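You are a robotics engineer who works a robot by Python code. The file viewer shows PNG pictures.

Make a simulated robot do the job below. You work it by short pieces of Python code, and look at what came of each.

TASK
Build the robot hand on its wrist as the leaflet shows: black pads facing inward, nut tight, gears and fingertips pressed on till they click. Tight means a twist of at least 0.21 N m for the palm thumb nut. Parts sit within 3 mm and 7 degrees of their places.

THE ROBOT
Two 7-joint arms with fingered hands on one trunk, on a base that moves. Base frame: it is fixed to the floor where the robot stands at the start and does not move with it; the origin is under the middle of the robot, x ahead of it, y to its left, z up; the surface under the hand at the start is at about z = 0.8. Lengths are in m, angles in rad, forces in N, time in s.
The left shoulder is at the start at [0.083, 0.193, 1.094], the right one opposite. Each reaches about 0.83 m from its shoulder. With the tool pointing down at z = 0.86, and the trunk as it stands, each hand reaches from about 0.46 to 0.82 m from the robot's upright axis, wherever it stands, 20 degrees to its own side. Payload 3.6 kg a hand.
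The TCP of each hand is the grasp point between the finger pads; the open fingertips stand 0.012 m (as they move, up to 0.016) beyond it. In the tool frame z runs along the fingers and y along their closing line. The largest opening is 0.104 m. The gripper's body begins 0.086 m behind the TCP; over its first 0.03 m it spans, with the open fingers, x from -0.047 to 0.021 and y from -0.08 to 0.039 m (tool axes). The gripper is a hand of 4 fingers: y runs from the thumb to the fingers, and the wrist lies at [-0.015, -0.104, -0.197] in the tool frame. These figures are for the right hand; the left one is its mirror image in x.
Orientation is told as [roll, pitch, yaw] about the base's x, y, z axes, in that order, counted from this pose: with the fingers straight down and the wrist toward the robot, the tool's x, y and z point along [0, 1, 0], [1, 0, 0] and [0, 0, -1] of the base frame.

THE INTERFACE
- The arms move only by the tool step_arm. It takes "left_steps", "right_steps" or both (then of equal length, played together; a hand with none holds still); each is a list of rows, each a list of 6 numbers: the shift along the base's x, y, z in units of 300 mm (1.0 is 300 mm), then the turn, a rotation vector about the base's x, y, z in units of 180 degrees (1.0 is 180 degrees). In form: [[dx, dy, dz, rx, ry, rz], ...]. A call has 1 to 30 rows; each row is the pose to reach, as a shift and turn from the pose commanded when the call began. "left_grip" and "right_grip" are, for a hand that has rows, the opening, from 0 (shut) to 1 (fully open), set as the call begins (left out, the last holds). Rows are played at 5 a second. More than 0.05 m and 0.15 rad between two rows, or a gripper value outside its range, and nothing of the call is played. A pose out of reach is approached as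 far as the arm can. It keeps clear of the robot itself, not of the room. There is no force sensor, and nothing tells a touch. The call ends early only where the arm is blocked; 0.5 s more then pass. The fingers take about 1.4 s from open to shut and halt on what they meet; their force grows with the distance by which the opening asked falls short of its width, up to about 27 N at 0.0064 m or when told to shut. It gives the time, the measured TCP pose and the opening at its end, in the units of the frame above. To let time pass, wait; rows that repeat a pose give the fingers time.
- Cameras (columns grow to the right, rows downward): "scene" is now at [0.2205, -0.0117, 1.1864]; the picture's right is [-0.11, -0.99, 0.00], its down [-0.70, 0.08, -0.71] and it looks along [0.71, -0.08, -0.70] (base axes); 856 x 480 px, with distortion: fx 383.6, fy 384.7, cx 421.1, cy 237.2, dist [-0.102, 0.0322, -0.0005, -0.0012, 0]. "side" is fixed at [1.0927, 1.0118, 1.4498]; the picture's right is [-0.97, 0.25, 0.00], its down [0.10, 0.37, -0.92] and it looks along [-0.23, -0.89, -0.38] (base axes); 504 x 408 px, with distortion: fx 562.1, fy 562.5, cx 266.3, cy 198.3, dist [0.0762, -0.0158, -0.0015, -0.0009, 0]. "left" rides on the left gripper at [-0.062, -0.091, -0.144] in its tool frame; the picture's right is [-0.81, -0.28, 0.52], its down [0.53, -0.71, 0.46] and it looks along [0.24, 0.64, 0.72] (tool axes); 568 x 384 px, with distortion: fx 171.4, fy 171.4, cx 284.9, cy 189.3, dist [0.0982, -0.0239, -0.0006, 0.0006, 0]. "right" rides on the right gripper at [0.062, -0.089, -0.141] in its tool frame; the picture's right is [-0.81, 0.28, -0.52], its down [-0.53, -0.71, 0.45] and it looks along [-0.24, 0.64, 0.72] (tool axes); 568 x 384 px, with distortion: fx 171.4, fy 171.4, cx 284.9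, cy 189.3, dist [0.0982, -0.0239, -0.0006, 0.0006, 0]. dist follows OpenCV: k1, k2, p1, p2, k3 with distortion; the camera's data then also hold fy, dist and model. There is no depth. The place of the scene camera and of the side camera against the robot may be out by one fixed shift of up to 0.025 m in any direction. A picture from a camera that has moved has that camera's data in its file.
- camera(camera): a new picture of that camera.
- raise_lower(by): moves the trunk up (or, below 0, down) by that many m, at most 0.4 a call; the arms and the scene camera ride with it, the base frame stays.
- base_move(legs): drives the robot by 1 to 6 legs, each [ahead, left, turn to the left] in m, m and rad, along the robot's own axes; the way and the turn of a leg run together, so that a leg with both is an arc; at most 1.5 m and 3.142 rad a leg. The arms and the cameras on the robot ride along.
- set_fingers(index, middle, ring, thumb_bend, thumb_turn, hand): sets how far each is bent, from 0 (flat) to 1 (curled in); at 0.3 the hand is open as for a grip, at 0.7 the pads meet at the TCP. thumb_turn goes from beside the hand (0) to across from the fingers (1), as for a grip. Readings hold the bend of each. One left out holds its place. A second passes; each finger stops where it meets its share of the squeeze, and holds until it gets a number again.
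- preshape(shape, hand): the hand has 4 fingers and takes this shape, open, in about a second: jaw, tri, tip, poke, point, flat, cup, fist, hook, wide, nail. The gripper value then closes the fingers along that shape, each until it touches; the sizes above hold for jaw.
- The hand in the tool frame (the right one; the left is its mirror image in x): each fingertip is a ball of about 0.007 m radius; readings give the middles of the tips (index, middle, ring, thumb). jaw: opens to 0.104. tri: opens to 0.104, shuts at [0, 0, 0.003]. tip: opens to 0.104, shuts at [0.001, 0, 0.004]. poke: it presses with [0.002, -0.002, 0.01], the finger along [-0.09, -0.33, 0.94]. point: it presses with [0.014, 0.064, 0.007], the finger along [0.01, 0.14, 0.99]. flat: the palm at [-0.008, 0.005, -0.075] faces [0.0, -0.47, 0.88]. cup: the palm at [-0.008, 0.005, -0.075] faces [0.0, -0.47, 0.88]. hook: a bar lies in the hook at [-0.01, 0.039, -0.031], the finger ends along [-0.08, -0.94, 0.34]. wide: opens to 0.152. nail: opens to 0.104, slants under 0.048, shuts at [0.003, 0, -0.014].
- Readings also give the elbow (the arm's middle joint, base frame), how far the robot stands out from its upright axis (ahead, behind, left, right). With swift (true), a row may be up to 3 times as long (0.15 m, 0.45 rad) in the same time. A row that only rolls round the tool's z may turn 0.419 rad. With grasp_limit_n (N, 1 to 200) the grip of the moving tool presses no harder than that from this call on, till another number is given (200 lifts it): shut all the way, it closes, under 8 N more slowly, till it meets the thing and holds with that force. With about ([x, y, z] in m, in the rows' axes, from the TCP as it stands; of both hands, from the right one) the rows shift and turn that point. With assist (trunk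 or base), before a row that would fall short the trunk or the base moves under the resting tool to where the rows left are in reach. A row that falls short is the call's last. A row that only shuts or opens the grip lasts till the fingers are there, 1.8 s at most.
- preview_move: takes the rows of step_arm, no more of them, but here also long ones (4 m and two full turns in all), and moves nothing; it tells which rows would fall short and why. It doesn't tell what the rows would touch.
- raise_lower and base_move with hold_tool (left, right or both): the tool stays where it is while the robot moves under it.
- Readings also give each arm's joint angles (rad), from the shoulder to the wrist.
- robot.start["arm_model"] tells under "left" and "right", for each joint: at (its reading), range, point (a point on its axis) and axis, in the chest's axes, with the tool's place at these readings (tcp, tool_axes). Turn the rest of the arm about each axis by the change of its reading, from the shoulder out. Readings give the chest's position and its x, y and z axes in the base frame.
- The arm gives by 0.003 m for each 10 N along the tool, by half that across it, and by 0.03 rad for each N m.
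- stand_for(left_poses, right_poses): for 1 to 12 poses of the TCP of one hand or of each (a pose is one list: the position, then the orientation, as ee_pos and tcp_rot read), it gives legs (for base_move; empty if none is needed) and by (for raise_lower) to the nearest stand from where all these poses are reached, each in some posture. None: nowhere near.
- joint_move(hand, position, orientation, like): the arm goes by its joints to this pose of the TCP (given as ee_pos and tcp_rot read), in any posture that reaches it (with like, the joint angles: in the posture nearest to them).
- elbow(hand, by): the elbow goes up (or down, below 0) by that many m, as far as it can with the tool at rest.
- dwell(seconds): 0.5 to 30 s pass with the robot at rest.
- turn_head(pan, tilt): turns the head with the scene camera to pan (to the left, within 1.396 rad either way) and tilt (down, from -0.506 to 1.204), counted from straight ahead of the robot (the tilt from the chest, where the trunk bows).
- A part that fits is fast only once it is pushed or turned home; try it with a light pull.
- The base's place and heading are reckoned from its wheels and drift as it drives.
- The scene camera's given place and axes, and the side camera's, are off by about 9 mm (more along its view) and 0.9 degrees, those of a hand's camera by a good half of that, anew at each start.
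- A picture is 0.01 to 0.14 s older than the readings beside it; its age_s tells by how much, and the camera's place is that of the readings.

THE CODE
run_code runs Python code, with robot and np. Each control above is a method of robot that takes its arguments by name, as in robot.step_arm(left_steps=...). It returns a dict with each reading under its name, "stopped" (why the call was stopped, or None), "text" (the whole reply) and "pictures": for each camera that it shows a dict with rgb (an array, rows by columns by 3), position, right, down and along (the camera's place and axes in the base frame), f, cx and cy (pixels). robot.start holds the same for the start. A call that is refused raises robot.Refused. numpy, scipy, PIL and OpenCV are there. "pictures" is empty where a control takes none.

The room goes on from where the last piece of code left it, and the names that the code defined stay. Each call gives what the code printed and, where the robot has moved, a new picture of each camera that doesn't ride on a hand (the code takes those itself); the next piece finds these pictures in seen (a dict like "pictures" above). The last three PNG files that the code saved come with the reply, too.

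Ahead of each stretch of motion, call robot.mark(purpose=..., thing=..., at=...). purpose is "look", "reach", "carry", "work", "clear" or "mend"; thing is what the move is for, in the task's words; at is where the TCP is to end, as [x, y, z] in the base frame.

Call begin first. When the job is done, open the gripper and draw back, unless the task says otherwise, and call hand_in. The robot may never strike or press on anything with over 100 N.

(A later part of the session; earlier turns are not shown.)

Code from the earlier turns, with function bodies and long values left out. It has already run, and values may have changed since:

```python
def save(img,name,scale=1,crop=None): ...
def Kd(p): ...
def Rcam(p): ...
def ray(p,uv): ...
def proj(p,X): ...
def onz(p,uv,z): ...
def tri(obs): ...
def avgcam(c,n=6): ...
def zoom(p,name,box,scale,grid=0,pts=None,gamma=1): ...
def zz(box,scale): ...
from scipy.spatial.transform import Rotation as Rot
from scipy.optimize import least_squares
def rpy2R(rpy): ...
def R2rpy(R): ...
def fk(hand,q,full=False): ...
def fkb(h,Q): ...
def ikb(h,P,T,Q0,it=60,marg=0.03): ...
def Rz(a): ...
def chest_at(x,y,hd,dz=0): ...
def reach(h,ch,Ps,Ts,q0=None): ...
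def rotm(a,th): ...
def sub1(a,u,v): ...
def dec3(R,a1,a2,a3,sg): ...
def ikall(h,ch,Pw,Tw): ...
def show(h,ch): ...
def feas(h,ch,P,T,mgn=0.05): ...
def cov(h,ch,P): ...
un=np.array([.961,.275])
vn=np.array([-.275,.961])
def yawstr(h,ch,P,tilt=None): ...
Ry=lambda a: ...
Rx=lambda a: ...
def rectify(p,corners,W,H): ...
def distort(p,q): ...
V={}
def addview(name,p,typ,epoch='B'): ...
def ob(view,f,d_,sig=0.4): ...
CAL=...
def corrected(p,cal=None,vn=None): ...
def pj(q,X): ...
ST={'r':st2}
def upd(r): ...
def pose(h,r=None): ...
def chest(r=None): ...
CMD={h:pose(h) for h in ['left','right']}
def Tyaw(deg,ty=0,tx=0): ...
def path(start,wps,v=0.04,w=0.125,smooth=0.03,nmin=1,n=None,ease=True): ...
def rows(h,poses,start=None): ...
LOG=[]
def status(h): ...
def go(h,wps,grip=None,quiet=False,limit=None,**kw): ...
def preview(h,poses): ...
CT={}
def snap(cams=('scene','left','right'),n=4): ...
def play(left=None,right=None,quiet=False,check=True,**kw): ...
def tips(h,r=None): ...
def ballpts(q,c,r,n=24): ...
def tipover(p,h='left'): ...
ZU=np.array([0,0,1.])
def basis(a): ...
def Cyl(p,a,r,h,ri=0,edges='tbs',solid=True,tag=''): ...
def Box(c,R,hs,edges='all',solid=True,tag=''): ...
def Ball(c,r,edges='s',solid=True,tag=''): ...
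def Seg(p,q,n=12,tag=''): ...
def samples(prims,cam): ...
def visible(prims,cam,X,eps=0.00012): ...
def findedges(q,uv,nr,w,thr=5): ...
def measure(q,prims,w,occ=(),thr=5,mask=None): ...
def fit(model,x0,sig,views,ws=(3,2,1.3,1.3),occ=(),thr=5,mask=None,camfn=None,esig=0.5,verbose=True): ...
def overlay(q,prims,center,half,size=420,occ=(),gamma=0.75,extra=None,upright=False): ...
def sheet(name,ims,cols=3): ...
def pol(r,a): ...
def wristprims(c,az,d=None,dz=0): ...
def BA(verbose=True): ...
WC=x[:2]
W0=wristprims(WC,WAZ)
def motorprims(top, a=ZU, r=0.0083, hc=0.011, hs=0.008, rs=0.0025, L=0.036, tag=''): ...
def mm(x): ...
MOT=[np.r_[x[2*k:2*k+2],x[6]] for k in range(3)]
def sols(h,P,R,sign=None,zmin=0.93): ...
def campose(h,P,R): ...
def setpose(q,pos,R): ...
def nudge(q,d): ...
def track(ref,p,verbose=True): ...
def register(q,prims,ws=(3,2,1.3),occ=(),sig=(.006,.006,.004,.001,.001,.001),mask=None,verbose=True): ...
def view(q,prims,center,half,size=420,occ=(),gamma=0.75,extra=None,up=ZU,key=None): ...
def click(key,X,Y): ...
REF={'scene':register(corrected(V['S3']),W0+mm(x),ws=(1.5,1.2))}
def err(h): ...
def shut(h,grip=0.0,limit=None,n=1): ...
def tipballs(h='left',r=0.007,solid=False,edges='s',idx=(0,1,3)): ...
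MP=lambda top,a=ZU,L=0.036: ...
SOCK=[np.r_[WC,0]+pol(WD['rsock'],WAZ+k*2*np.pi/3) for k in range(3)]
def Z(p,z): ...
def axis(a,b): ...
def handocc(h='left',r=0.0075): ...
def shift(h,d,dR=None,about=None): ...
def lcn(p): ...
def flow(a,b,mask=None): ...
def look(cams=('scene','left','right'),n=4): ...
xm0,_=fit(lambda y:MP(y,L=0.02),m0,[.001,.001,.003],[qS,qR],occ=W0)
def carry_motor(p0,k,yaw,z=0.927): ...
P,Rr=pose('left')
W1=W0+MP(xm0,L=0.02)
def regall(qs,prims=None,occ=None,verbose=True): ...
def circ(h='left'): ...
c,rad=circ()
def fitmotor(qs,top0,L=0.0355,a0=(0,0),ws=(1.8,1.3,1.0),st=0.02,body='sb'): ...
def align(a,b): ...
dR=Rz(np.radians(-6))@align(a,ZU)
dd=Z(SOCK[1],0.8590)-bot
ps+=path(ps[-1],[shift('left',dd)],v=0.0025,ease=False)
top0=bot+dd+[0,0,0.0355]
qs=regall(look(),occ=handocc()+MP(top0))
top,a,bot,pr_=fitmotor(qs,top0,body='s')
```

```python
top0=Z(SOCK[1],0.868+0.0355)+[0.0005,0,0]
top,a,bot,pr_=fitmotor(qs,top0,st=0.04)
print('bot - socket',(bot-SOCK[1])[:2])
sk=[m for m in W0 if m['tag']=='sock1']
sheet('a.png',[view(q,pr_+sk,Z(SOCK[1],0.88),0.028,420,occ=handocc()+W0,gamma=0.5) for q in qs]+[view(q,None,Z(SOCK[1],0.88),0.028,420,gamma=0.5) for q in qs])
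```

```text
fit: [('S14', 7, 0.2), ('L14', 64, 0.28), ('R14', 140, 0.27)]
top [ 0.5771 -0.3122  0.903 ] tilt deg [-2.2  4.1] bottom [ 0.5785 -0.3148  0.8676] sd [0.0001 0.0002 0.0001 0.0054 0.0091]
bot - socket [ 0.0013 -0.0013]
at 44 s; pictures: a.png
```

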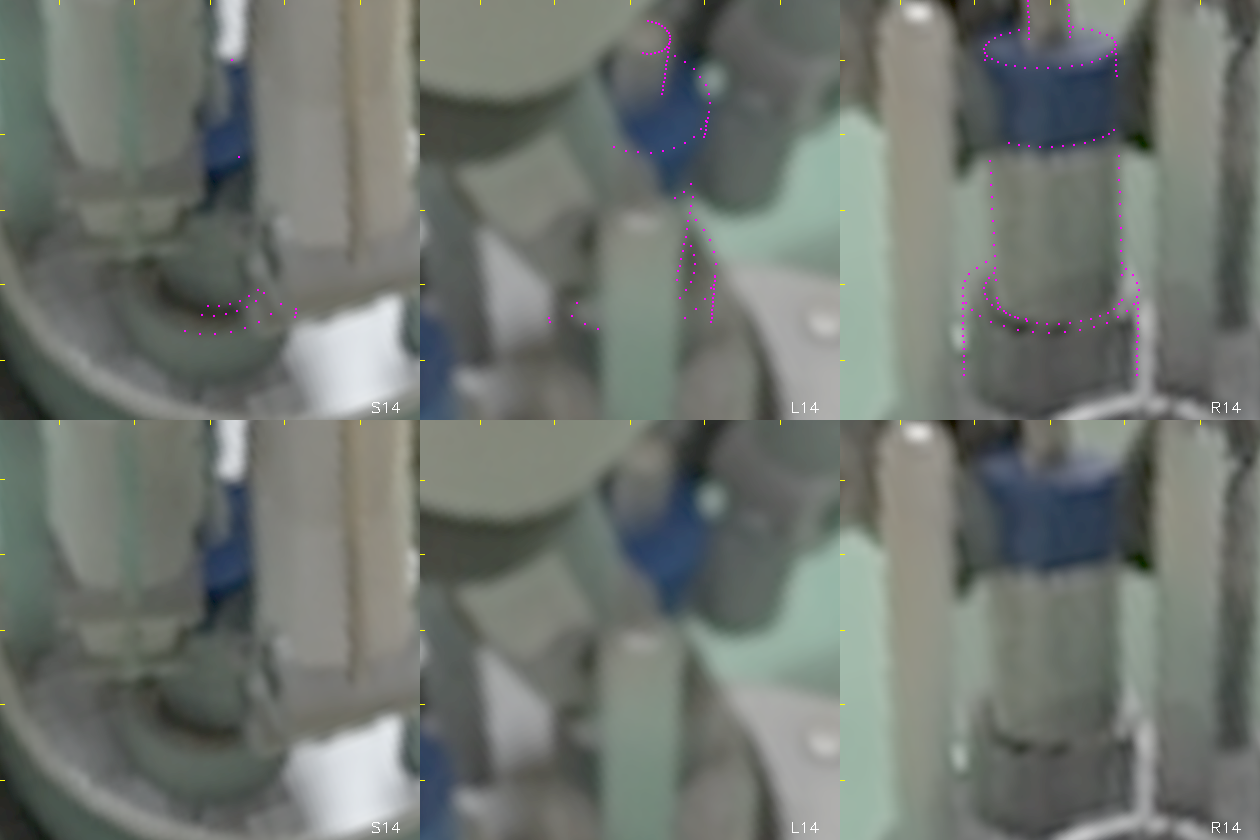

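```python
robot.mark(purpose='mend',thing='second motor',at=list(CMD['left'][0]))
ps=[shift('left',[0,0,0.003]),shift('left',[0,0,0.0062]),shift('left',[-0.0013,0.0012,0.0062])]
play(left=ps)
top0=top+[-0.0013,0.0012,0.0015]
qs=regall(look(),occ=handocc()+MP(top0))
top,a,bot,pr_=fitmotor(qs,top0,a0=a[:2]*0.7,st=0.04)
print('bot - socket',(bot-SOCK[1])[:2],ST['r']['left_fingertips'],circ())
sheet('a.png',[view(q,pr_+sk,Z(SOCK[1],0.88),0.028,420,occ=handocc()+W0,gamma=0.5) for q in qs]+[view(q,None,Z(SOCK[1],0.88),0.028,420,gamma=0.5) for q in qs])
```

```text
left t 44.6 pos [ 0.5777 -0.3077  0.8988] err mm [-0.4 -0.9 -0.7] rot err deg [-0.23  0.19 -0.08] w 0.0078 chest [0.225, -0.2078, 1.1088]
snap 15
S15 reg shift [ 0.04 -0.03] ; L15 reg shift [ 1.81 -1.97] [ 0.6 -1.7  0.4]; R15 reg shift [0.02 0.06] ; 
fit: [('S15', 4, 0.09), ('L15', 58, 0.38), ('R15', 149, 0.3)]
top [ 0.5761 -0.3129  0.9047] tilt deg [-2.7  3.3] bottom [ 0.5778 -0.3149  0.8693] sd [0.0001 0.0002 0.0001 0.0056 0.0094]
bot - socket [ 0.0006 -0.0014] [[-0.0079, 0.0048, 0.0042], [0.0098, 0.0132, 0.004], [0.0253, -0.0048, -0.0662], [-0.0002, -0.0129, 0.0034]] (array([ 0.0052, -0.    ,  0.    ]), 0.013982573544975806)
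at 45 s; pictures: scene, side, a.png
```

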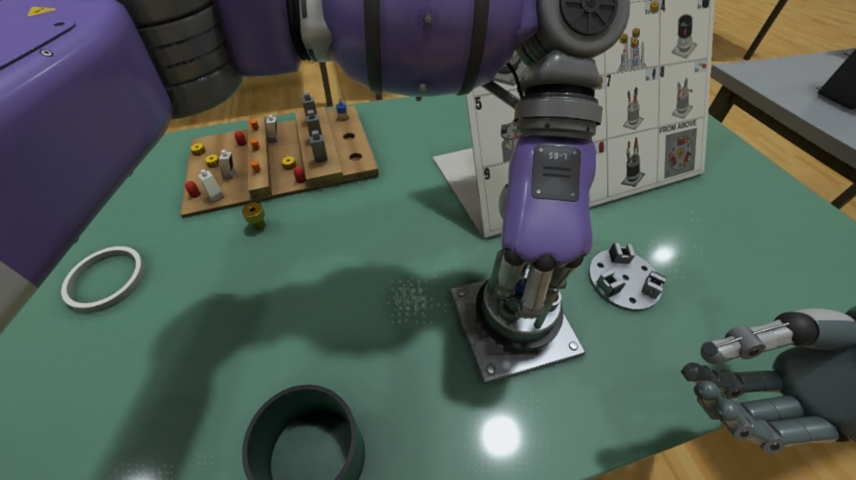

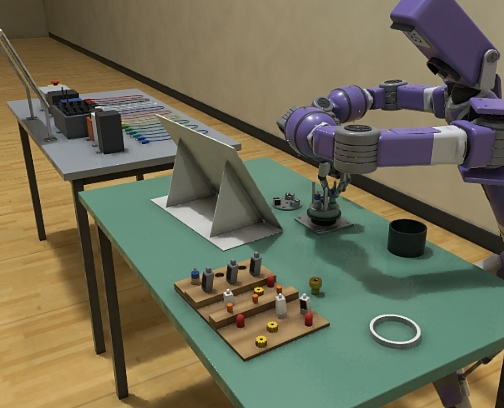

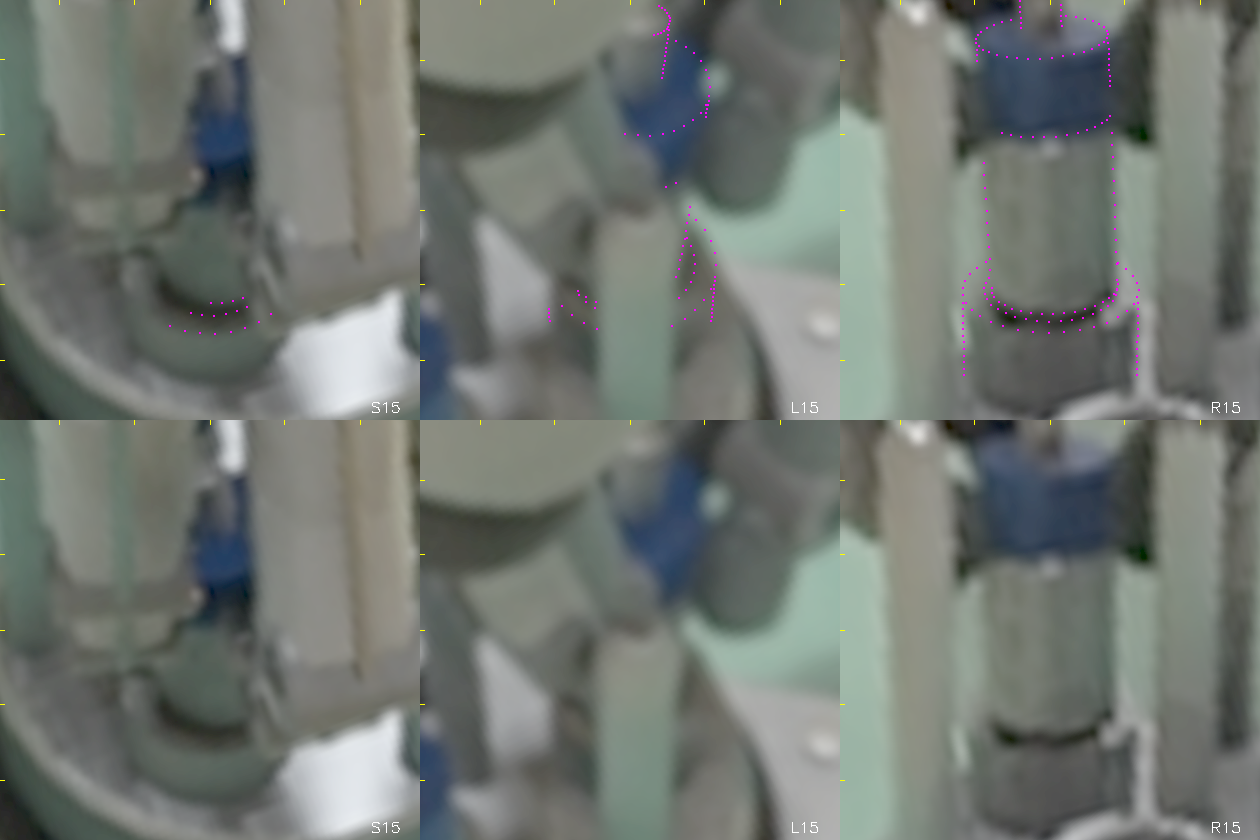

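```python
dR=Rz(np.radians(-2))@align(a,ZU);dd=np.array([-0.0004,0.0017,0.0007])
go('left',[shift('left',dd,dR,bot)],w=0.03)
top0=bot+dd+[0,0,0.0355]
qs=regall(look(),occ=handocc()+MP(top0))
top,a,bot,pr_=fitmotor(qs,top0,st=0.03)
print('bot - socket',(bot-SOCK[1])[:2],ST['r']['left_fingertips'],circ())
sheet('a.png',[view(q,pr_+sk,Z(SOCK[1],0.88),0.028,420,occ=handocc()+W0,gamma=0.5) for q in qs]+[view(q,None,Z(SOCK[1],0.88),0.028,420,gamma=0.5) for q in qs])
```

```text
left t 45.8 pos [ 0.5785 -0.3087  0.9011] err mm [-0.9 -1.7  0.6] rot err deg [-0.14 -0.06 -0.  ] w 0.0068 chest [0.225, -0.2078, 1.1088]
snap 16
S16 reg shift [-0.07  0.03] ; L16 reg shift [ 0.33 -2.11] [ 1.1 -1.  -0.7]; R16 reg shift [0.01 0.09] ; 
fit: [('S16', 5, 0.21), ('L16', 61, 0.42), ('R16', 151, 0.27)]
top [ 0.5782 -0.3138  0.9049] tilt deg [0.7 1. ] bottom [ 0.5777 -0.3144  0.8695] sd [0.0001 0.0002 0.0001 0.0057 0.0109]
bot - socket [ 0.0005 -0.0009] [[-0.0082, 0.0061, 0.0043], [0.008, 0.0133, 0.0044], [0.0253, -0.0048, -0.0662], [0.0009, -0.014, 0.0022]] (array([ 0.0044, -0.0003,  0.    ]), 0.014104413450397466)
at 46 s; pictures: scene, side, a.png
```

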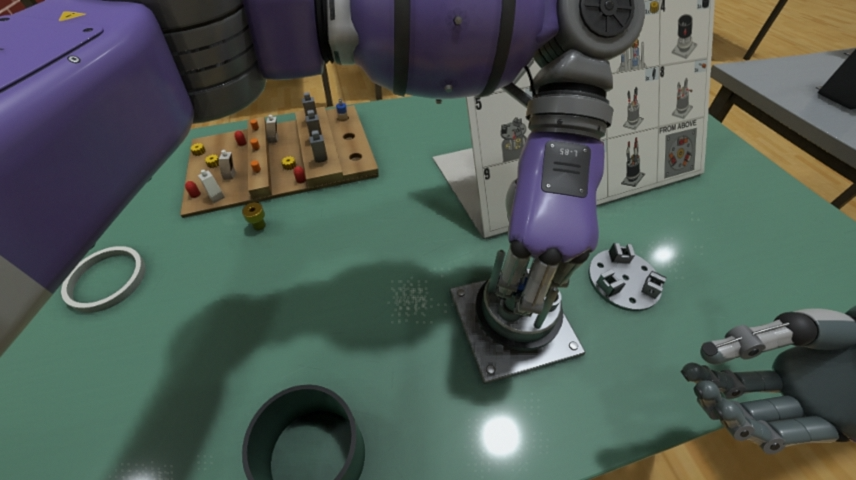

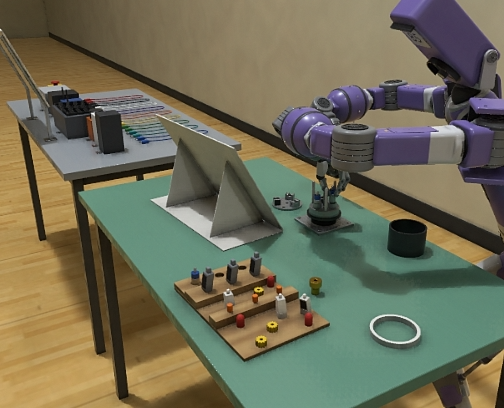

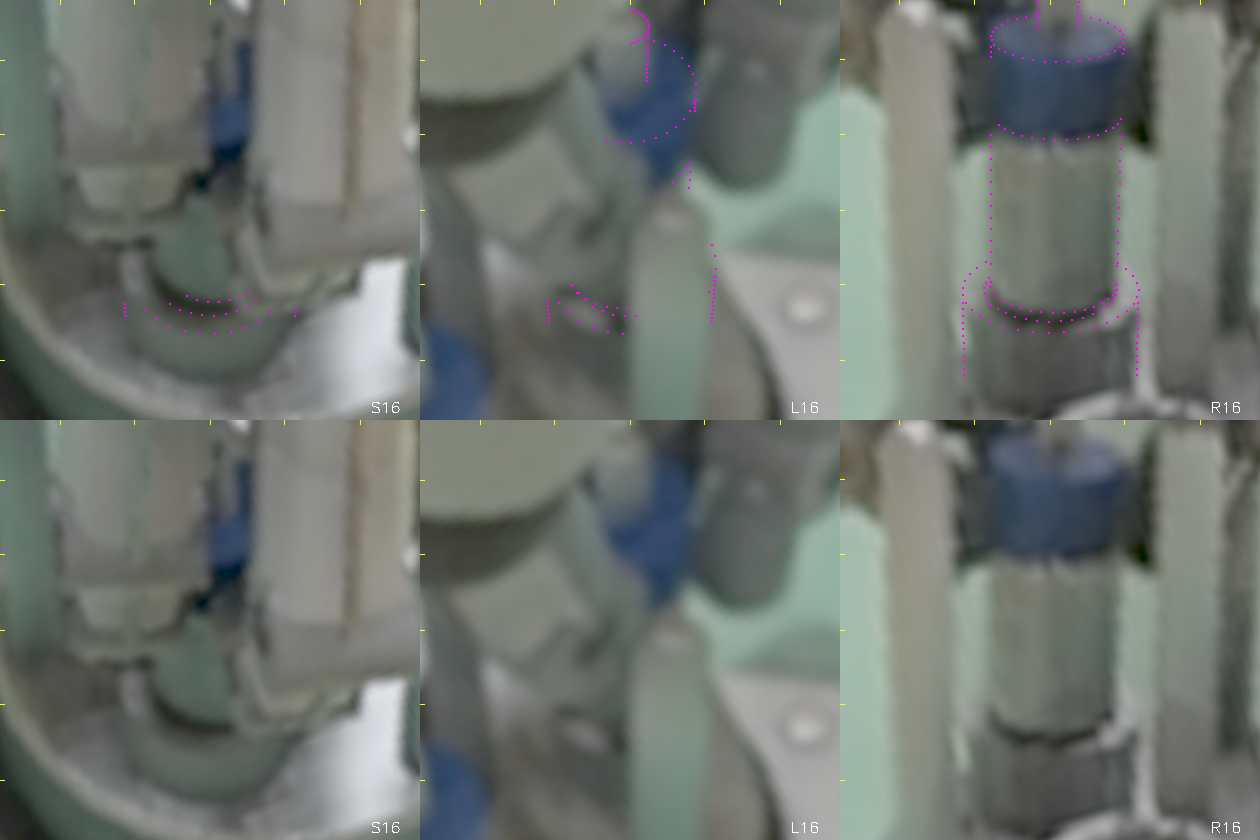

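```python
dd=np.array([-0.0005,0.0009,-0.004])
play(left=[shift('left',[dd[0],dd[1],0])]*2+[shift('left',[dd[0],dd[1],-0.002]),shift('left',dd)])
top0=top+dd*[1,1,0.7]
qs=regall(look(),occ=handocc()+MP(top0))
top,a,bot,pr_=fitmotor(qs,top0,st=0.03,body='s',ws=(2.2,1.5,1))
print('bot - socket',(bot-SOCK[1])[:2],ST['r']['left_fingertips'],circ())
sheet('a.png',[view(q,pr_+sk,Z(SOCK[1],0.88),0.028,420,occ=handocc()+W0,gamma=0.5) for q in qs])
```

```text
left t 46.8 pos [ 0.5775 -0.3066  0.8955] err mm [-1.4 -0.5 -1. ] rot err deg [-0.14 -0.06 -0.  ] w 0.0074 chest [0.2266, -0.2064, 1.1066]
snap 17
S17 reg shift [ 0.02 -0.12] ; L17 reg shift [ 1.52 -3.79] [ 1.6 -2.7 -1. ]; R17 reg shift [0.08 0.04] ; 
fit: [('S17', 0, None), ('L17', 52, 0.49), ('R17', 131, 0.39)]
top [ 0.5781 -0.3122  0.901 ] tilt deg [0.3 1.2] bottom [ 0.5779 -0.3129  0.8655] sd [0.0001 0.0002 0.0002 0.007  0.0184]
bot - socket [0.0007 0.0006] [[-0.0082, 0.0061, 0.0043], [0.0085, 0.0125, 0.0042], [0.0253, -0.0048, -0.0662], [0.0009, -0.014, 0.0022]] (array([ 0.0039, -0.0005,  0.    ]), 0.013808294310086502)
at 47 s; pictures: scene, side, a.png
```

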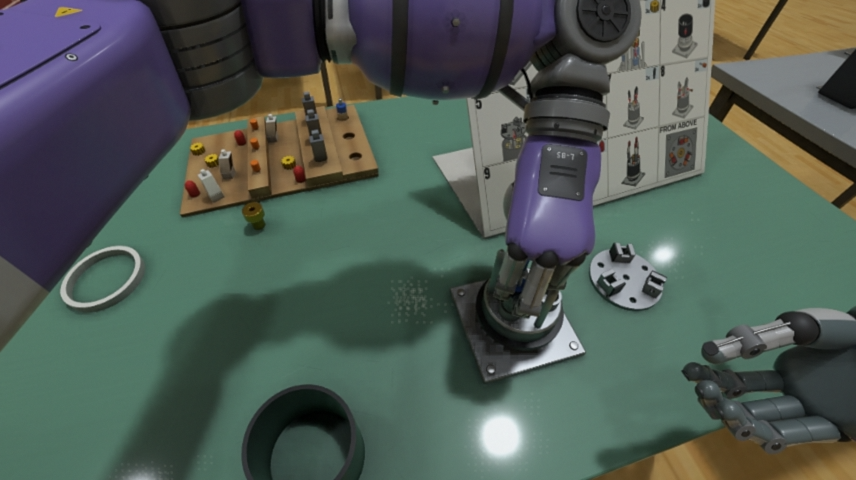

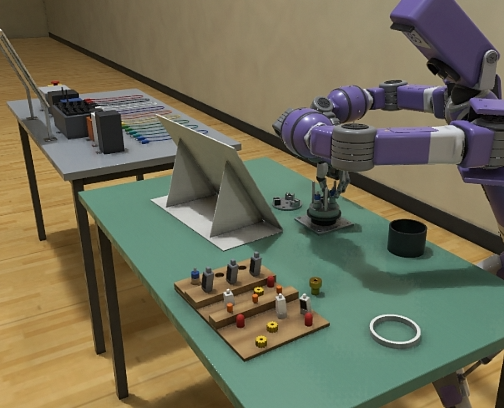

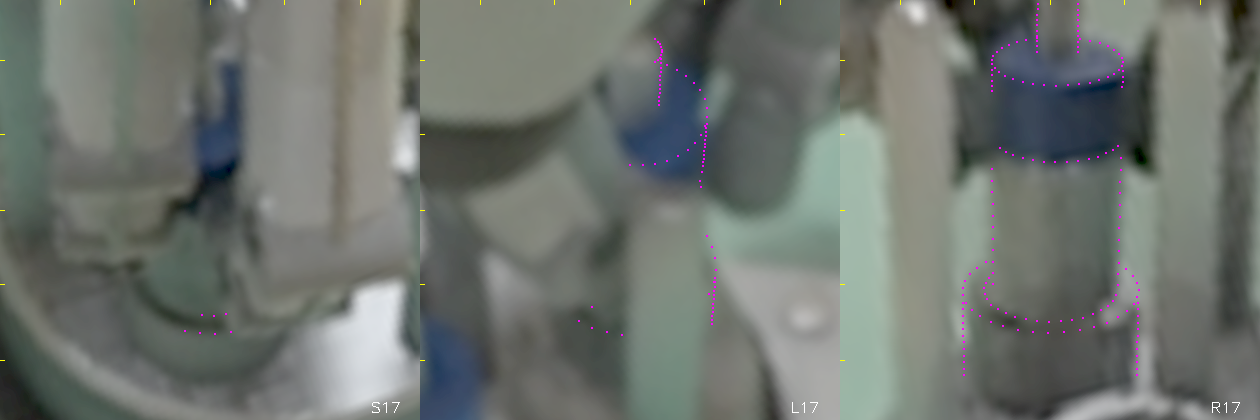

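```python
robot.mark(purpose='carry',thing='second motor',at=list(CMD['left'][0]-[0,0,0.004]))
go('left',[shift('left',[-0.0004,-0.0003,-0.004])],v=0.002,ease=False)
robot.mark(purpose='clear',thing='second motor',at=list(CMD['left'][0]+[0,0,0.06]))
shut('left',0.235)
p0,T0=CMD['left']
T=Tyaw(-25);tg=MOT[2]+[0.001,0,0.026]+T@[0,0.0012,0]
go('left',[(p0+[0,0,0.06],T0)],v=0.018,quiet=True)
robot.mark(purpose='reach',thing='third motor',at=list(tg))
go('left',[([0.62,-0.25,0.985],Tyaw(-150)),([0.76,-0.14,0.97],Tyaw(-80)),([0.93,-0.085,0.915],Tyaw(-30)),(tg+[0,0,0.018],T),(tg,T)],grip=0.34,smooth=0.05,w=0.135)
print(ST['r']['left_joint angles'])
qS,qL,qR=look()
qS,qR=regall([qS,qR])
m0=Z(SOCK[1],0.8896)
xm1,_=fit(lambda y:MP(y,L=0.02),m0,[.001,.001,.003],[qS,qR],occ=W0);print('seated',xm1,xm1-m0)
xm,_=fit(lambda y:MP(y,L=0.027),MOT[2],[.002,.002,.0005],[qL],occ=handocc());print('by left cam',xm-MOT[2])
sheet('a.png',[view(q,MP(xm1,L=0.02),m0,0.05,420,occ=W0) for q in (qS,qR)]+[view(qL,MP(xm,L=0.027)+tipballs(),xm,0.04)])
```

```text
left t 47.6 pos [ 0.5786 -0.3067  0.894 ] err mm [ 0.1 -0.3  1.5] rot err deg [-0.14 -0.06  0.11] w 0.0074 chest [0.2266, -0.2064, 1.1066]
left t 49.0 pos [ 0.5786 -0.3067  0.8943] err mm [ 0.1 -0.3  1.8] rot err deg [-0.14 -0.06  0.11] w 0.0233 chest [0.2265, -0.2064, 1.1066]
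[[-0.0076, 0.0189, 0.0045], [0.0093, 0.0192, 0.0043], [0.0252, -0.0076, -0.0566], [0.0003, -0.021, 0.0029]] [0.61, 0.6, 0.96, 0.61, 1.0]
left t 55.8 pos [ 0.9868 -0.0714  0.8705] err mm [-0.3 -2.5  0.4] rot err deg [-0.2  -0.16 -0.04] w 0.0326 chest [0.2261, -0.2058, 1.1116]
[2.169, 0.799, -1.808, 0.742, 1.831, -0.794, -0.14]
snap 18
S18 reg shift [0.12 0.4 ] ; R18 reg shift [-0.02  0.01] ; 
fit: [('S18', 154, 0.37), ('R18', 160, 0.29)]
seated [ 0.5775 -0.3134  0.8896] [0.0002 0.0001 0.    ]
fit: [('L18', 128, 0.41)]
by left cam [ 0.0009 -0.0006  0.    ]
at 56 s; pictures: scene, side, a.png
```

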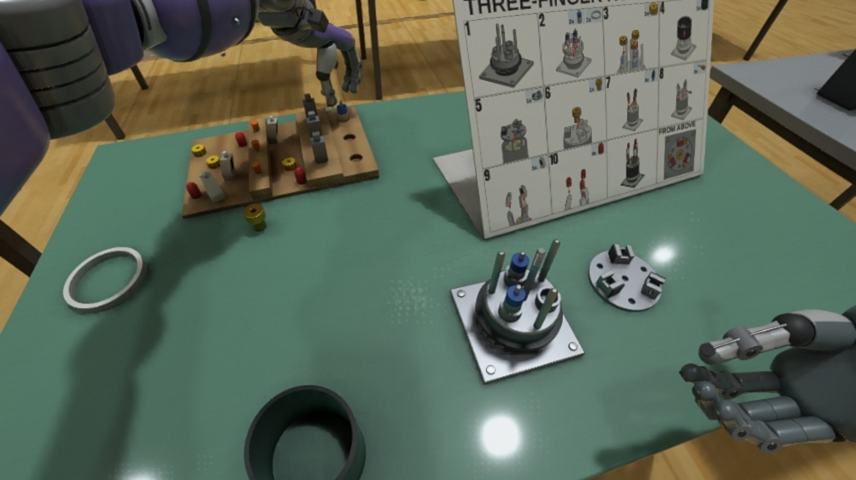

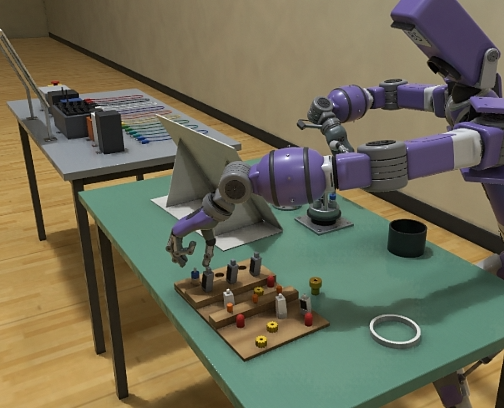

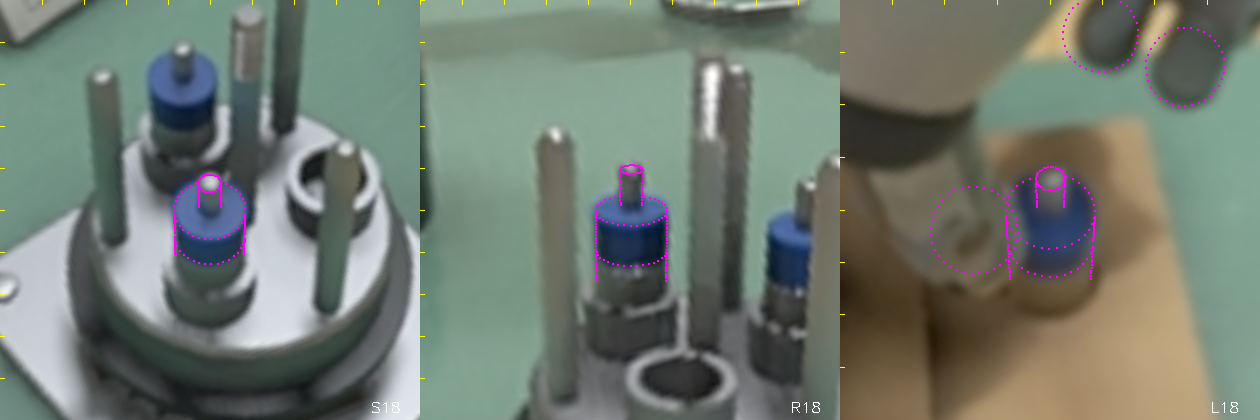

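```python
ps_=[];Rs_=[]
for n,p in V.items():
    if p['typ']=='left' and 'st' in p:
        P,Rr=pose('left',p['st']);ps_.append(Rr.T@(p['position']-P));Rs_.append(Rcam(p)@Rr)
ps_=np.array(ps_);print(ps_.mean(0),ps_.std(0))
CT['left']=(ps_.mean(0),Rot.from_matrix(Rs_).mean().as_matrix())
def toolfromcam(q):
    h=q['typ'];c=CAL[h];Rc=Rot.from_rotvec(c[3:]).as_matrix()@CT[h][1];pc=CT[h][0]+c[:3]@CT[h][1]
    Rt=q['R'].T@Rc;return q['position']-Rt@pc,Rt
for n,k in [('L4',0),('L11',1),('L18',2)]:
    q=corrected(V[n]);y,_=fit(lambda y:MP(y,L=0.027),MOT[k],[.002,.002,.0005],[q],occ=handocc(),verbose=False)
    P,Rr=toolfromcam(q);print(n,'motor in tool',Rr.T@(y-P),'tcp cam - reading',P-pose('left',V[n]['st'])[0])
for i,(c,r_) in enumerate(LOG):
    if abs(c['left'][0][0]-0.9)<0.1 and c['left'][0][2]<0.88: print(i,c['left'][0],r_['left_ee_pos'],r_['chest position'])
```

```text
[-0.0622 -0.091  -0.1436] [0.0007 0.001  0.0006]
L4 motor in tool [0.0006 0.0005 0.0313] tcp cam - reading [ 0.0012 -0.0005 -0.0007]
L11 motor in tool [-0.0003 -0.0012  0.0277] tcp cam - reading [ 0.0007  0.0006 -0.0004]
L18 motor in tool [ 0.0019 -0.0012  0.0261] tcp cam - reading [-0.0007  0.0002 -0.0003]
1 [ 0.8723 -0.1083  0.8761] [0.8711, -0.1091, 0.876] [0.2276, -0.2067, 1.1069]
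2 [ 0.873  -0.1072  0.8411] [0.8728, -0.1072, 0.8406] [0.2277, -0.2068, 1.1068]
3 [ 0.873  -0.1072  0.8411] [0.8729, -0.1072, 0.8408] [0.2277, -0.2068, 1.1068]
11 [ 0.9302 -0.0888  0.8721] [0.9293, -0.0893, 0.8723] [0.2262, -0.2069, 1.1063]
12 [ 0.9304 -0.0889  0.8424] [0.9274, -0.0901, 0.8421] [0.2265, -0.2068, 1.1073]
13 [ 0.9304 -0.0889  0.8424] [0.9273, -0.0901, 0.8421] [0.2265, -0.2068, 1.1073]
23 [ 0.9871 -0.0689  0.8701] [0.9868, -0.0714, 0.8705] [0.2261, -0.2058, 1.1116]
at 56 s; pictures: none, as the robot has not moved
```

```python
def track(ref,p,verbose=True):
    a,b=flow(ref,p);v=ray(ref,a);t=np.where(v[:,2]<-0.05,(0.815-ref['position'][2])/np.minimum(v[:,2],-0.05),1.5);X=ref['position']+v*np.clip(t,0.15,1.5)[:,None]
    far=(t>0.85)|(X[:,:2]@un>0.985)|(X[:,:2]@un<0.3)|(X[:,:2]@vn>0.12)
    X=np.where(far[:,None],ref['position']+2.0*v,X)
    q0=setpose(p,ref['position'],ref['R']);m=np.median(b-a,0);k=np.linalg.norm(b-a-m,axis=1)<3.5
    sg=np.where(far,0.6,0.2)[k,None]
    f=lambda d:np.r_[((pj(nudge(q0,d),X[k])-b[k])/sg).ravel(),d[3:]/0.001]
    so=least_squares(f,np.zeros(6),loss='cauchy',x_scale=1e-3)
    if verbose: print('track',p.get('name'),k.sum(),'shift px',m.round(2),so.x)
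    return nudge(q0,so.x)
q=track(REF['scene'],V['S18']);q2=register(q,W1,ws=(2,1.3),sig=(.001,.001,.001,.0005,.0005,.0005));print(pj(q2,np.r_[WC,.9])-pj(q,np.r_[WC,.9]))
W1=W0+MP(xm0,L=0.02)+MP(xm1,L=0.02)
T=Tyaw(-25);tg=Z(CMD['left'][0]+T@[0.0035,0,0],0.8422)
robot.mark(purpose='reach',thing='third motor',at=list(tg))
go('left',[(Z(tg,0.86),T),(tg,T)],v=0.012)
qS,qL=look(('scene','left'))
y,_=fit(lambda y:MP(y,L=0.027),MOT[2],[.002,.002,.0005],[qL],occ=handocc(),verbose=False)
P,Rr=toolfromcam(qL);print('motor in tool',Rr.T@(y-P),ST['r']['left_fingertips'])
sheet('a.png',[view(qS,MP(MOT[2],L=0.027)+tipballs(),y,0.035,500),view(qL,MP(y,L=0.027)+[Ball(P+Rr@c,0.007,solid=False) for c in np.array(ST['r']['left_fingertips'])[[0,1,3]]],y,0.035,500)],2)
```

```text
track S18 284 shift px [-0.79  1.95] [-0.0051 -0.0005  0.0005 -0.0023  0.0002  0.0017]
fit: [('S18', 545, 0.2)]
[0.0143 0.4065]
left t 57.0 pos [ 0.9877 -0.0684  0.8395] err mm [-0.9 -2.7 -2.7] rot err deg [-0.15 -0.31 -0.04] w 0.0326 chest [0.2262, -0.2059, 1.1116]
snap 19
motor in tool [-0.0022 -0.0016 -0.0042] [[-0.0084, 0.0252, 0.0033], [0.009, 0.0237, 0.0045], [0.0244, -0.0071, -0.0552], [0.0002, -0.0247, 0.0027]]
at 57 s; pictures: scene, side, a.png
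```

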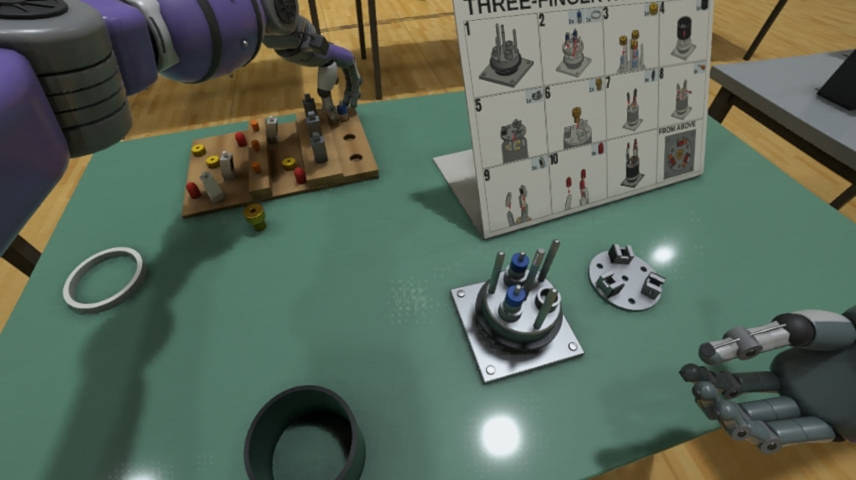

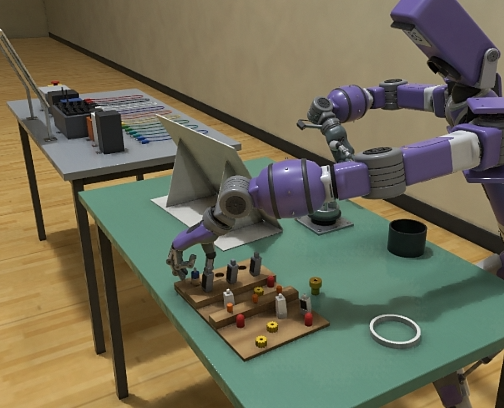

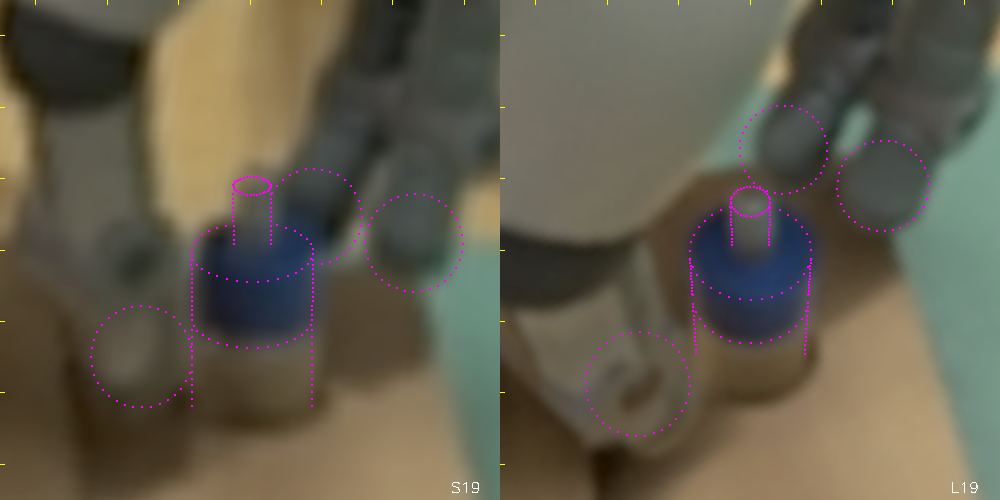

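```python
shut('left',0.0,10);c,rad=circ();print(c,rad)
off=np.array([c[0],c[1],0])
ps=carry_motor(CMD['left'][0],2,-146,z=0.925)
robot.mark(purpose='carry',thing='third motor',at=list(Z(ps[-1][0],0.895)))
play(left=ps)
c,rad=circ();print(c,rad,ST['r']['left_joint angles'])
P,Rr=pose('left');top0=P+Rr@(c+[0,0,-0.003])
qs=regall(look(),occ=handocc()+MP(top0))
top,a,bot,pr_=fitmotor(qs,top0,ws=(2.5,1.8,1.3,1.0))
print(top0,'bottom - socket',(bot-SOCK[2])[:2])
sheet('a.png',[view(q,pr_+W1,top0-[0,0,0.022],0.04,420,occ=handocc(),gamma=0.55) for q in qs])
```

```text
left t 58.5 pos [ 0.9877 -0.0681  0.8396] err mm [-0.9 -2.4 -2.6] rot err deg [-0.15 -0.31 -0.04] w 0.0097 chest [0.2262, -0.2058, 1.1116]
[[-0.0092, 0.0149, 0.0039], [0.0102, 0.0107, 0.0046], [0.0252, -0.007, -0.0579], [-0.0002, -0.0127, 0.0033]] [0.63, 0.68, 0.97, 0.66, 1.0]
[-0.0018  0.002   0.    ] 0.01482565897726042
left t 63.8 pos [ 0.59   -0.3547  0.9254] err mm [-1.9 -1.1  0.4] rot err deg [-0.1   0.14  0.12] w 0.0102 chest [0.2266, -0.2074, 1.1094]
[-0.0042  0.0013  0.    ] 0.014600149068093262 [2.264, 0.543, -1.66, 1.62, 2.264, -1.248, -1.175]
snap 20
S20 reg shift [0.01 0.12] ; L20 reg shift [ 0.81 -0.74] [-0.  -1.4 -0.8]; R20 reg shift [ 0.17 -0.08] ; 
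fit: [('S20', 141, 0.24), ('L20', 125, 0.24), ('R20', 129, 0.43)]
top [ 0.5863 -0.3529  0.9299] tilt deg [-4.  -0.9] bottom [ 0.5888 -0.3524  0.8945] sd [0.0001 0.0001 0.0001 0.0039 0.0043]
[ 0.5865 -0.3519  0.9284] bottom - socket [-0.0004  0.0009]
at 64 s; pictures: scene, side, a.png
```

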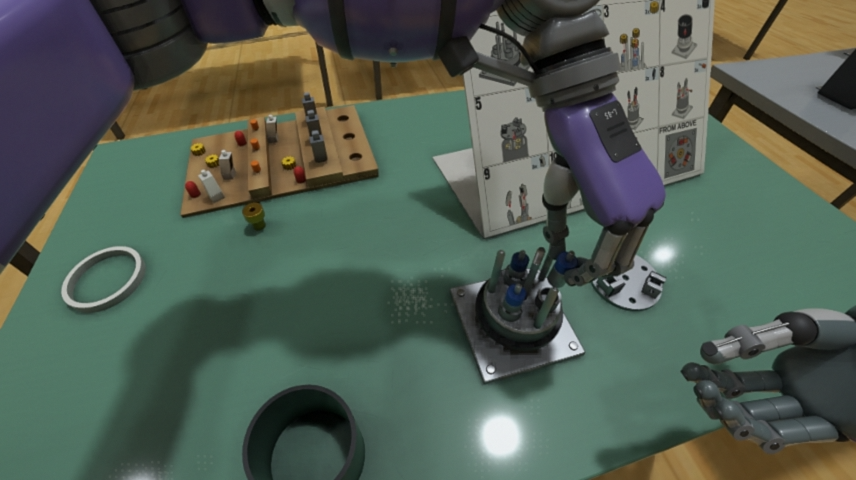

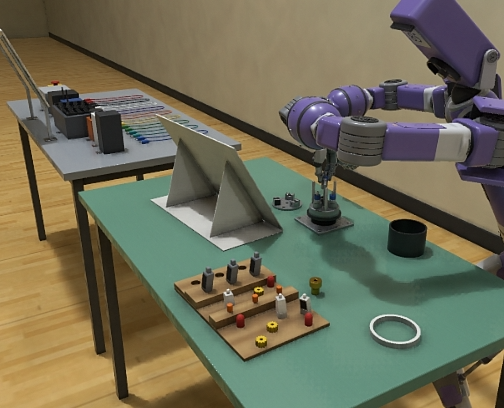

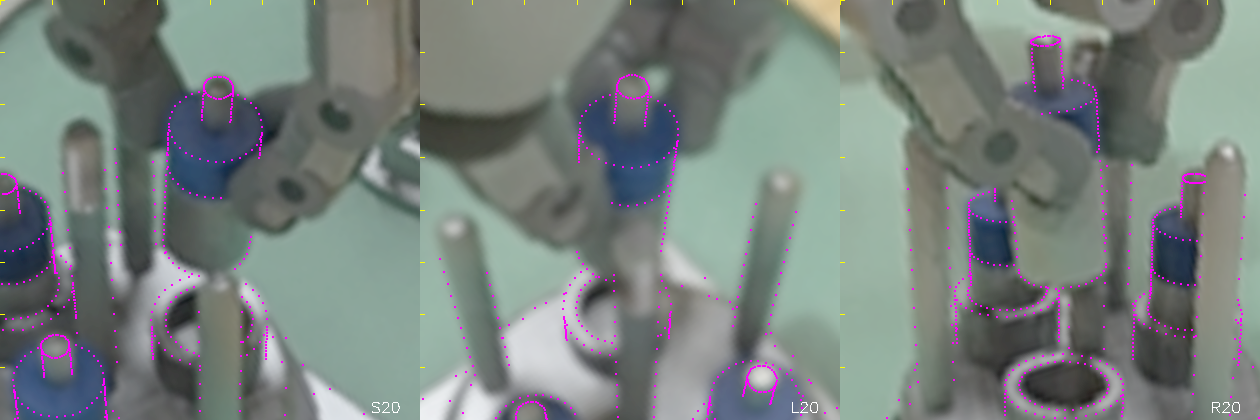

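```python
dR=Rz(np.radians(7))@align(a,ZU);dd=Z(SOCK[2],0.8712)-bot
go('left',[shift('left',[dd[0],dd[1],-0.004],dR,bot),shift('left',dd,dR,bot)],v=0.008,w=0.07)
top0=bot+dd+[0,0,0.0355]
qs=regall(look(),occ=handocc()+MP(top0))
top,a,bot,pr_=fitmotor(qs,top0,ws=(2.5,1.8,1.3,1.0))
print('bottom - socket',(bot-SOCK[2])[:2],circ())
sk=[m for m in W0 if m['tag']=='sock2']
sheet('a.png',[view(q,pr_+sk,Z(SOCK[2],0.885),0.03,420,occ=handocc()+W0,gamma=0.55) for q in qs])
```

```text
left t 65.2 pos [ 0.594  -0.3533  0.9018] err mm [-0.5  0.   0.4] rot err deg [ 0.22  0.15 -0.12] w 0.0094 chest [0.2266, -0.2074, 1.1095]
snap 21
S21 reg shift [-0.12  0.26] ; L21 reg shift [ 1.26 -1.77] [ 1.3 -1.4 -0.7]; R21 reg shift [ 0.11 -0.02] ; 
fit: [('S21', 135, 0.21), ('L21', 113, 0.29), ('R21', 79, 0.29)]
top [ 0.5897 -0.3521  0.9055] tilt deg [ 1.8 -0.4] bottom [ 0.5886 -0.3519  0.87  ] sd [0.0001 0.0001 0.0001 0.0044 0.0044]
bottom - socket [-0.0007  0.0014] (array([-0.004 ,  0.0015,  0.    ]), 0.0146592125535136)
at 65 s; pictures: scene, side, a.png
```

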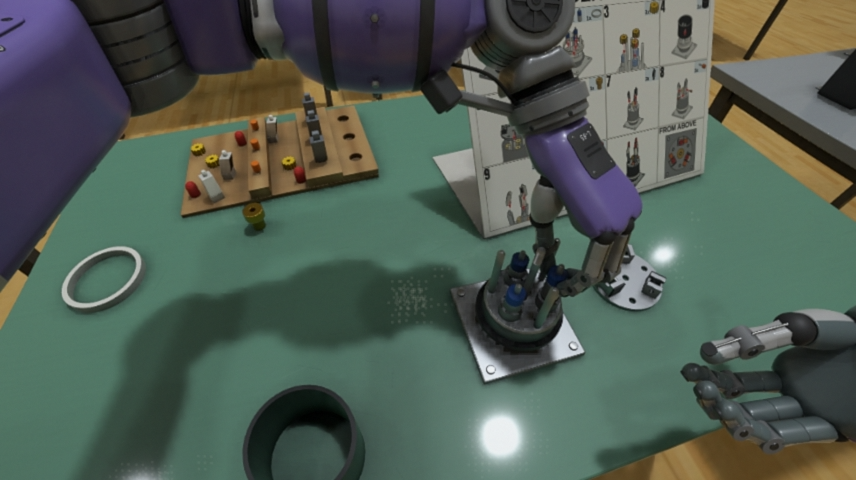

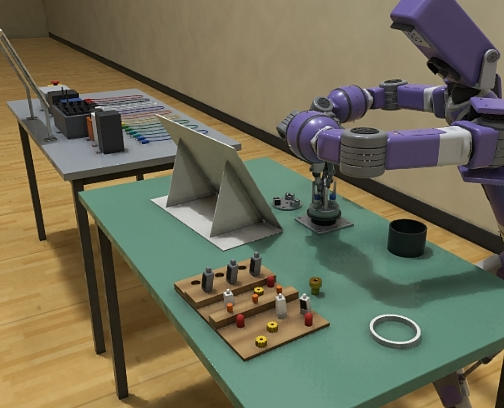

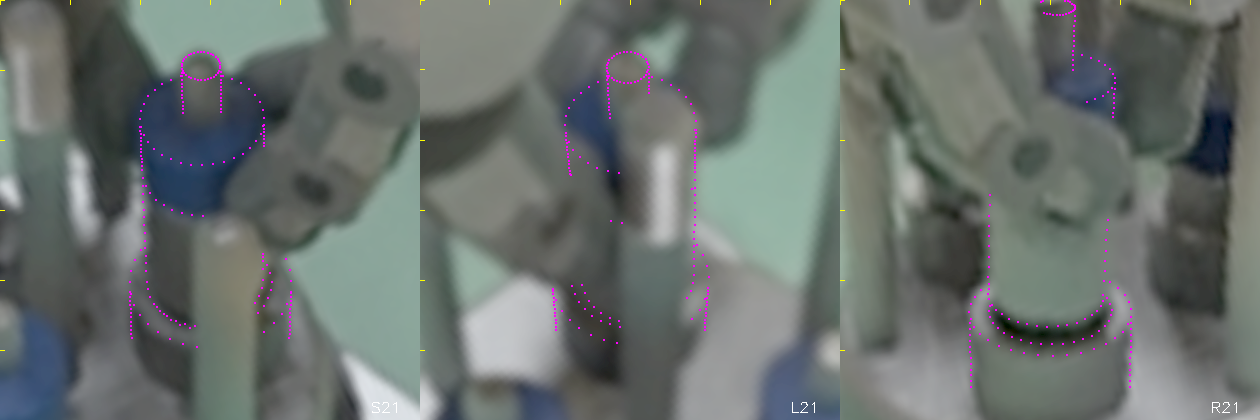

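```python
dd=np.array([0.0005,-0.0013,-0.0045])
play(left=[shift('left',[dd[0],dd[1],0])]*2+[shift('left',[dd[0],dd[1],-0.002]),shift('left',dd)])
top0=top+dd*[1,1,0.75]
qs=regall(look(),occ=handocc()+MP(top0))
top,a,bot,pr_=fitmotor(qs,top0,st=0.03,body='s',ws=(2.2,1.5,1))
print('bot - socket',(bot-SOCK[2])[:2],ST['r']['left_fingertips'])
sheet('a.png',[view(q,pr_+sk,Z(SOCK[2],0.885),0.03,420,occ=handocc()+W0,gamma=0.55) for q in qs])
```

```text
left t 66.3 pos [ 0.5937 -0.3548  0.8977] err mm [-1.3 -0.2  0.8] rot err deg [ 0.13  0.08 -0.12] w 0.0094 chest [0.2266, -0.2074, 1.1095]
snap 22
S22 reg shift [-0.1   0.24] ; L22 reg shift [ 0.8  -0.18] [-0.2 -1.2 -0.3]; R22 reg shift [0.05 0.08] ; 
fit: [('S22', 122, 0.26), ('L22', 75, 0.3), ('R22', 84, 0.34)]
top [ 0.5902 -0.3538  0.9021] tilt deg [ 1.2 -0.7] bottom [ 0.5895 -0.3534  0.8666] sd [0.0001 0.0001 0.0001 0.0062 0.0066]
bot - socket [ 0.0003 -0.0001] [[-0.0096, 0.015, 0.0035], [0.0094, 0.0092, 0.0035], [0.025, -0.0039, -0.0663], [-0.0002, -0.0127, 0.0033]]
at 66 s; pictures: scene, side, a.png
```

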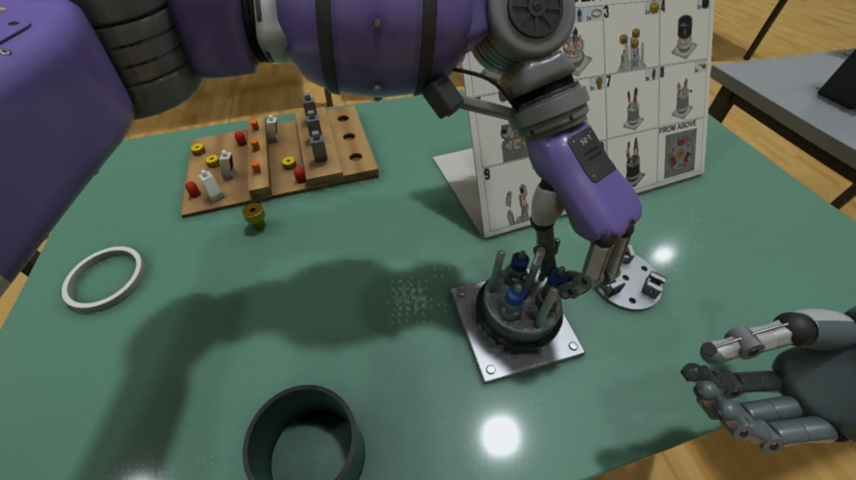

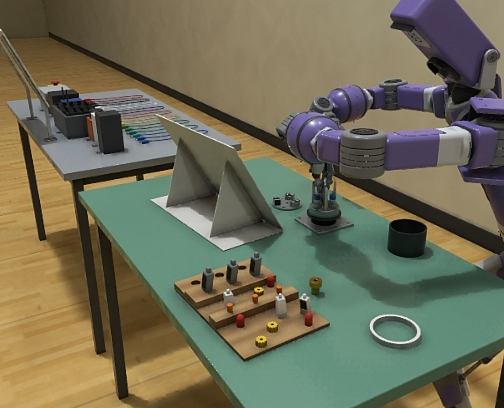

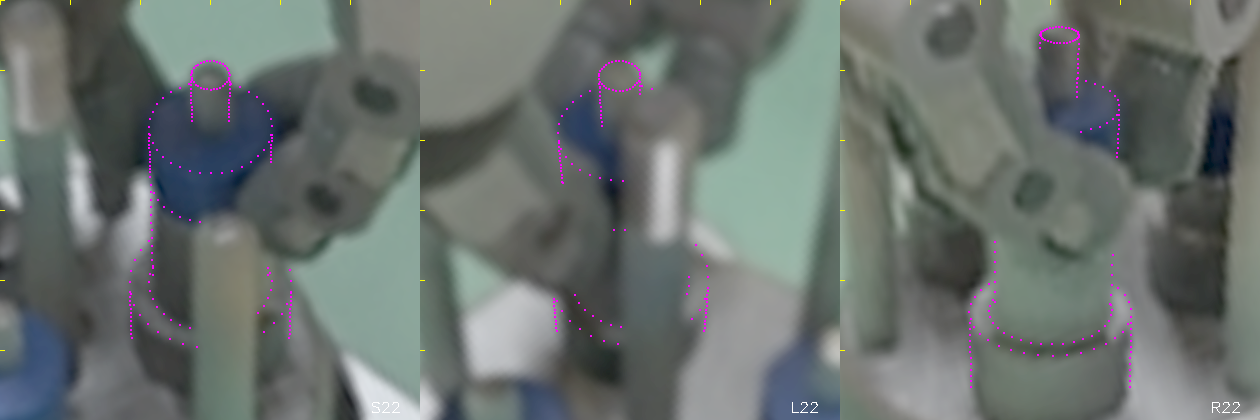

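```python
dd=np.array([-0.0003,0,-0.005])
go('left',[shift('left',dd)],v=0.002,ease=False)
top0=top+dd
qs=regall(look(),occ=handocc()+MP(top0))
top,a,bot,pr_=fitmotor(qs,top0,st=0.03,body='s',ws=(2.2,1.5,1))
im1=[view(q,pr_+sk,Z(SOCK[2],0.885),0.03,420,occ=handocc()+W0,gamma=0.55) for q in (qs[0],qs[2])]
vs=[corrected(V[n]) for n in ['S0','S1','S3','L0','R0','D0']]
rc=onz(corrected(V['S3']),[102,277],0.81);print(rc)
RP=lambda y:[Cyl(np.r_[y[:2],y[2]],ZU,y[3],y[5],ri=y[4],edges='tbis')]
y,sd=fit(RP,np.r_[rc[:2],0.802,0.046,0.04,0.008],[.003,.003,.002,.002,.002,.002],vs,ws=(3,2,1.3,1));print(y,sd);RING=y
sheet('a.png',im1+[view(q,RP(y),np.r_[y[:2],0.806],0.055) for q in (vs[1],vs[2],vs[4],vs[5])])
```

```text
left t 67.3 pos [ 0.5932 -0.3554  0.8915] err mm [-1.5 -0.8 -0.4] rot err deg [ 0.13  0.08 -0.12] w 0.0094 chest [0.2266, -0.2073, 1.1095]
snap 23
S23 reg shift [-0.09  0.27] ; L23 reg shift [0.56 0.02] [-0.3 -0.8  0.2]; R23 reg shift [0.04 0.09] ; 
fit: [('S23', 118, 0.28), ('L23', 36, 0.48), ('R23', 85, 0.33)]
top [ 0.5903 -0.3542  0.897 ] tilt deg [ 0.6 -0.9] bottom [ 0.5899 -0.3536  0.8615] sd [0.0001 0.0001 0.0001 0.0073 0.0068]
[0.6286 0.1851 0.81  ]
fit: [('S0', 111, 0.12), ('S1', 84, 0.09), ('S3', 104, 0.1), ('L0', 113, 0.29), ('R0', 112, 0.1), ('D0', 108, 0.15)]
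[0.6315 0.1872 0.8001 0.0479 0.0416 0.0119] [0.0001 0.0001 0.0002 0.0001 0.0001 0.0002]
at 67 s; pictures: scene, side, a.png
```

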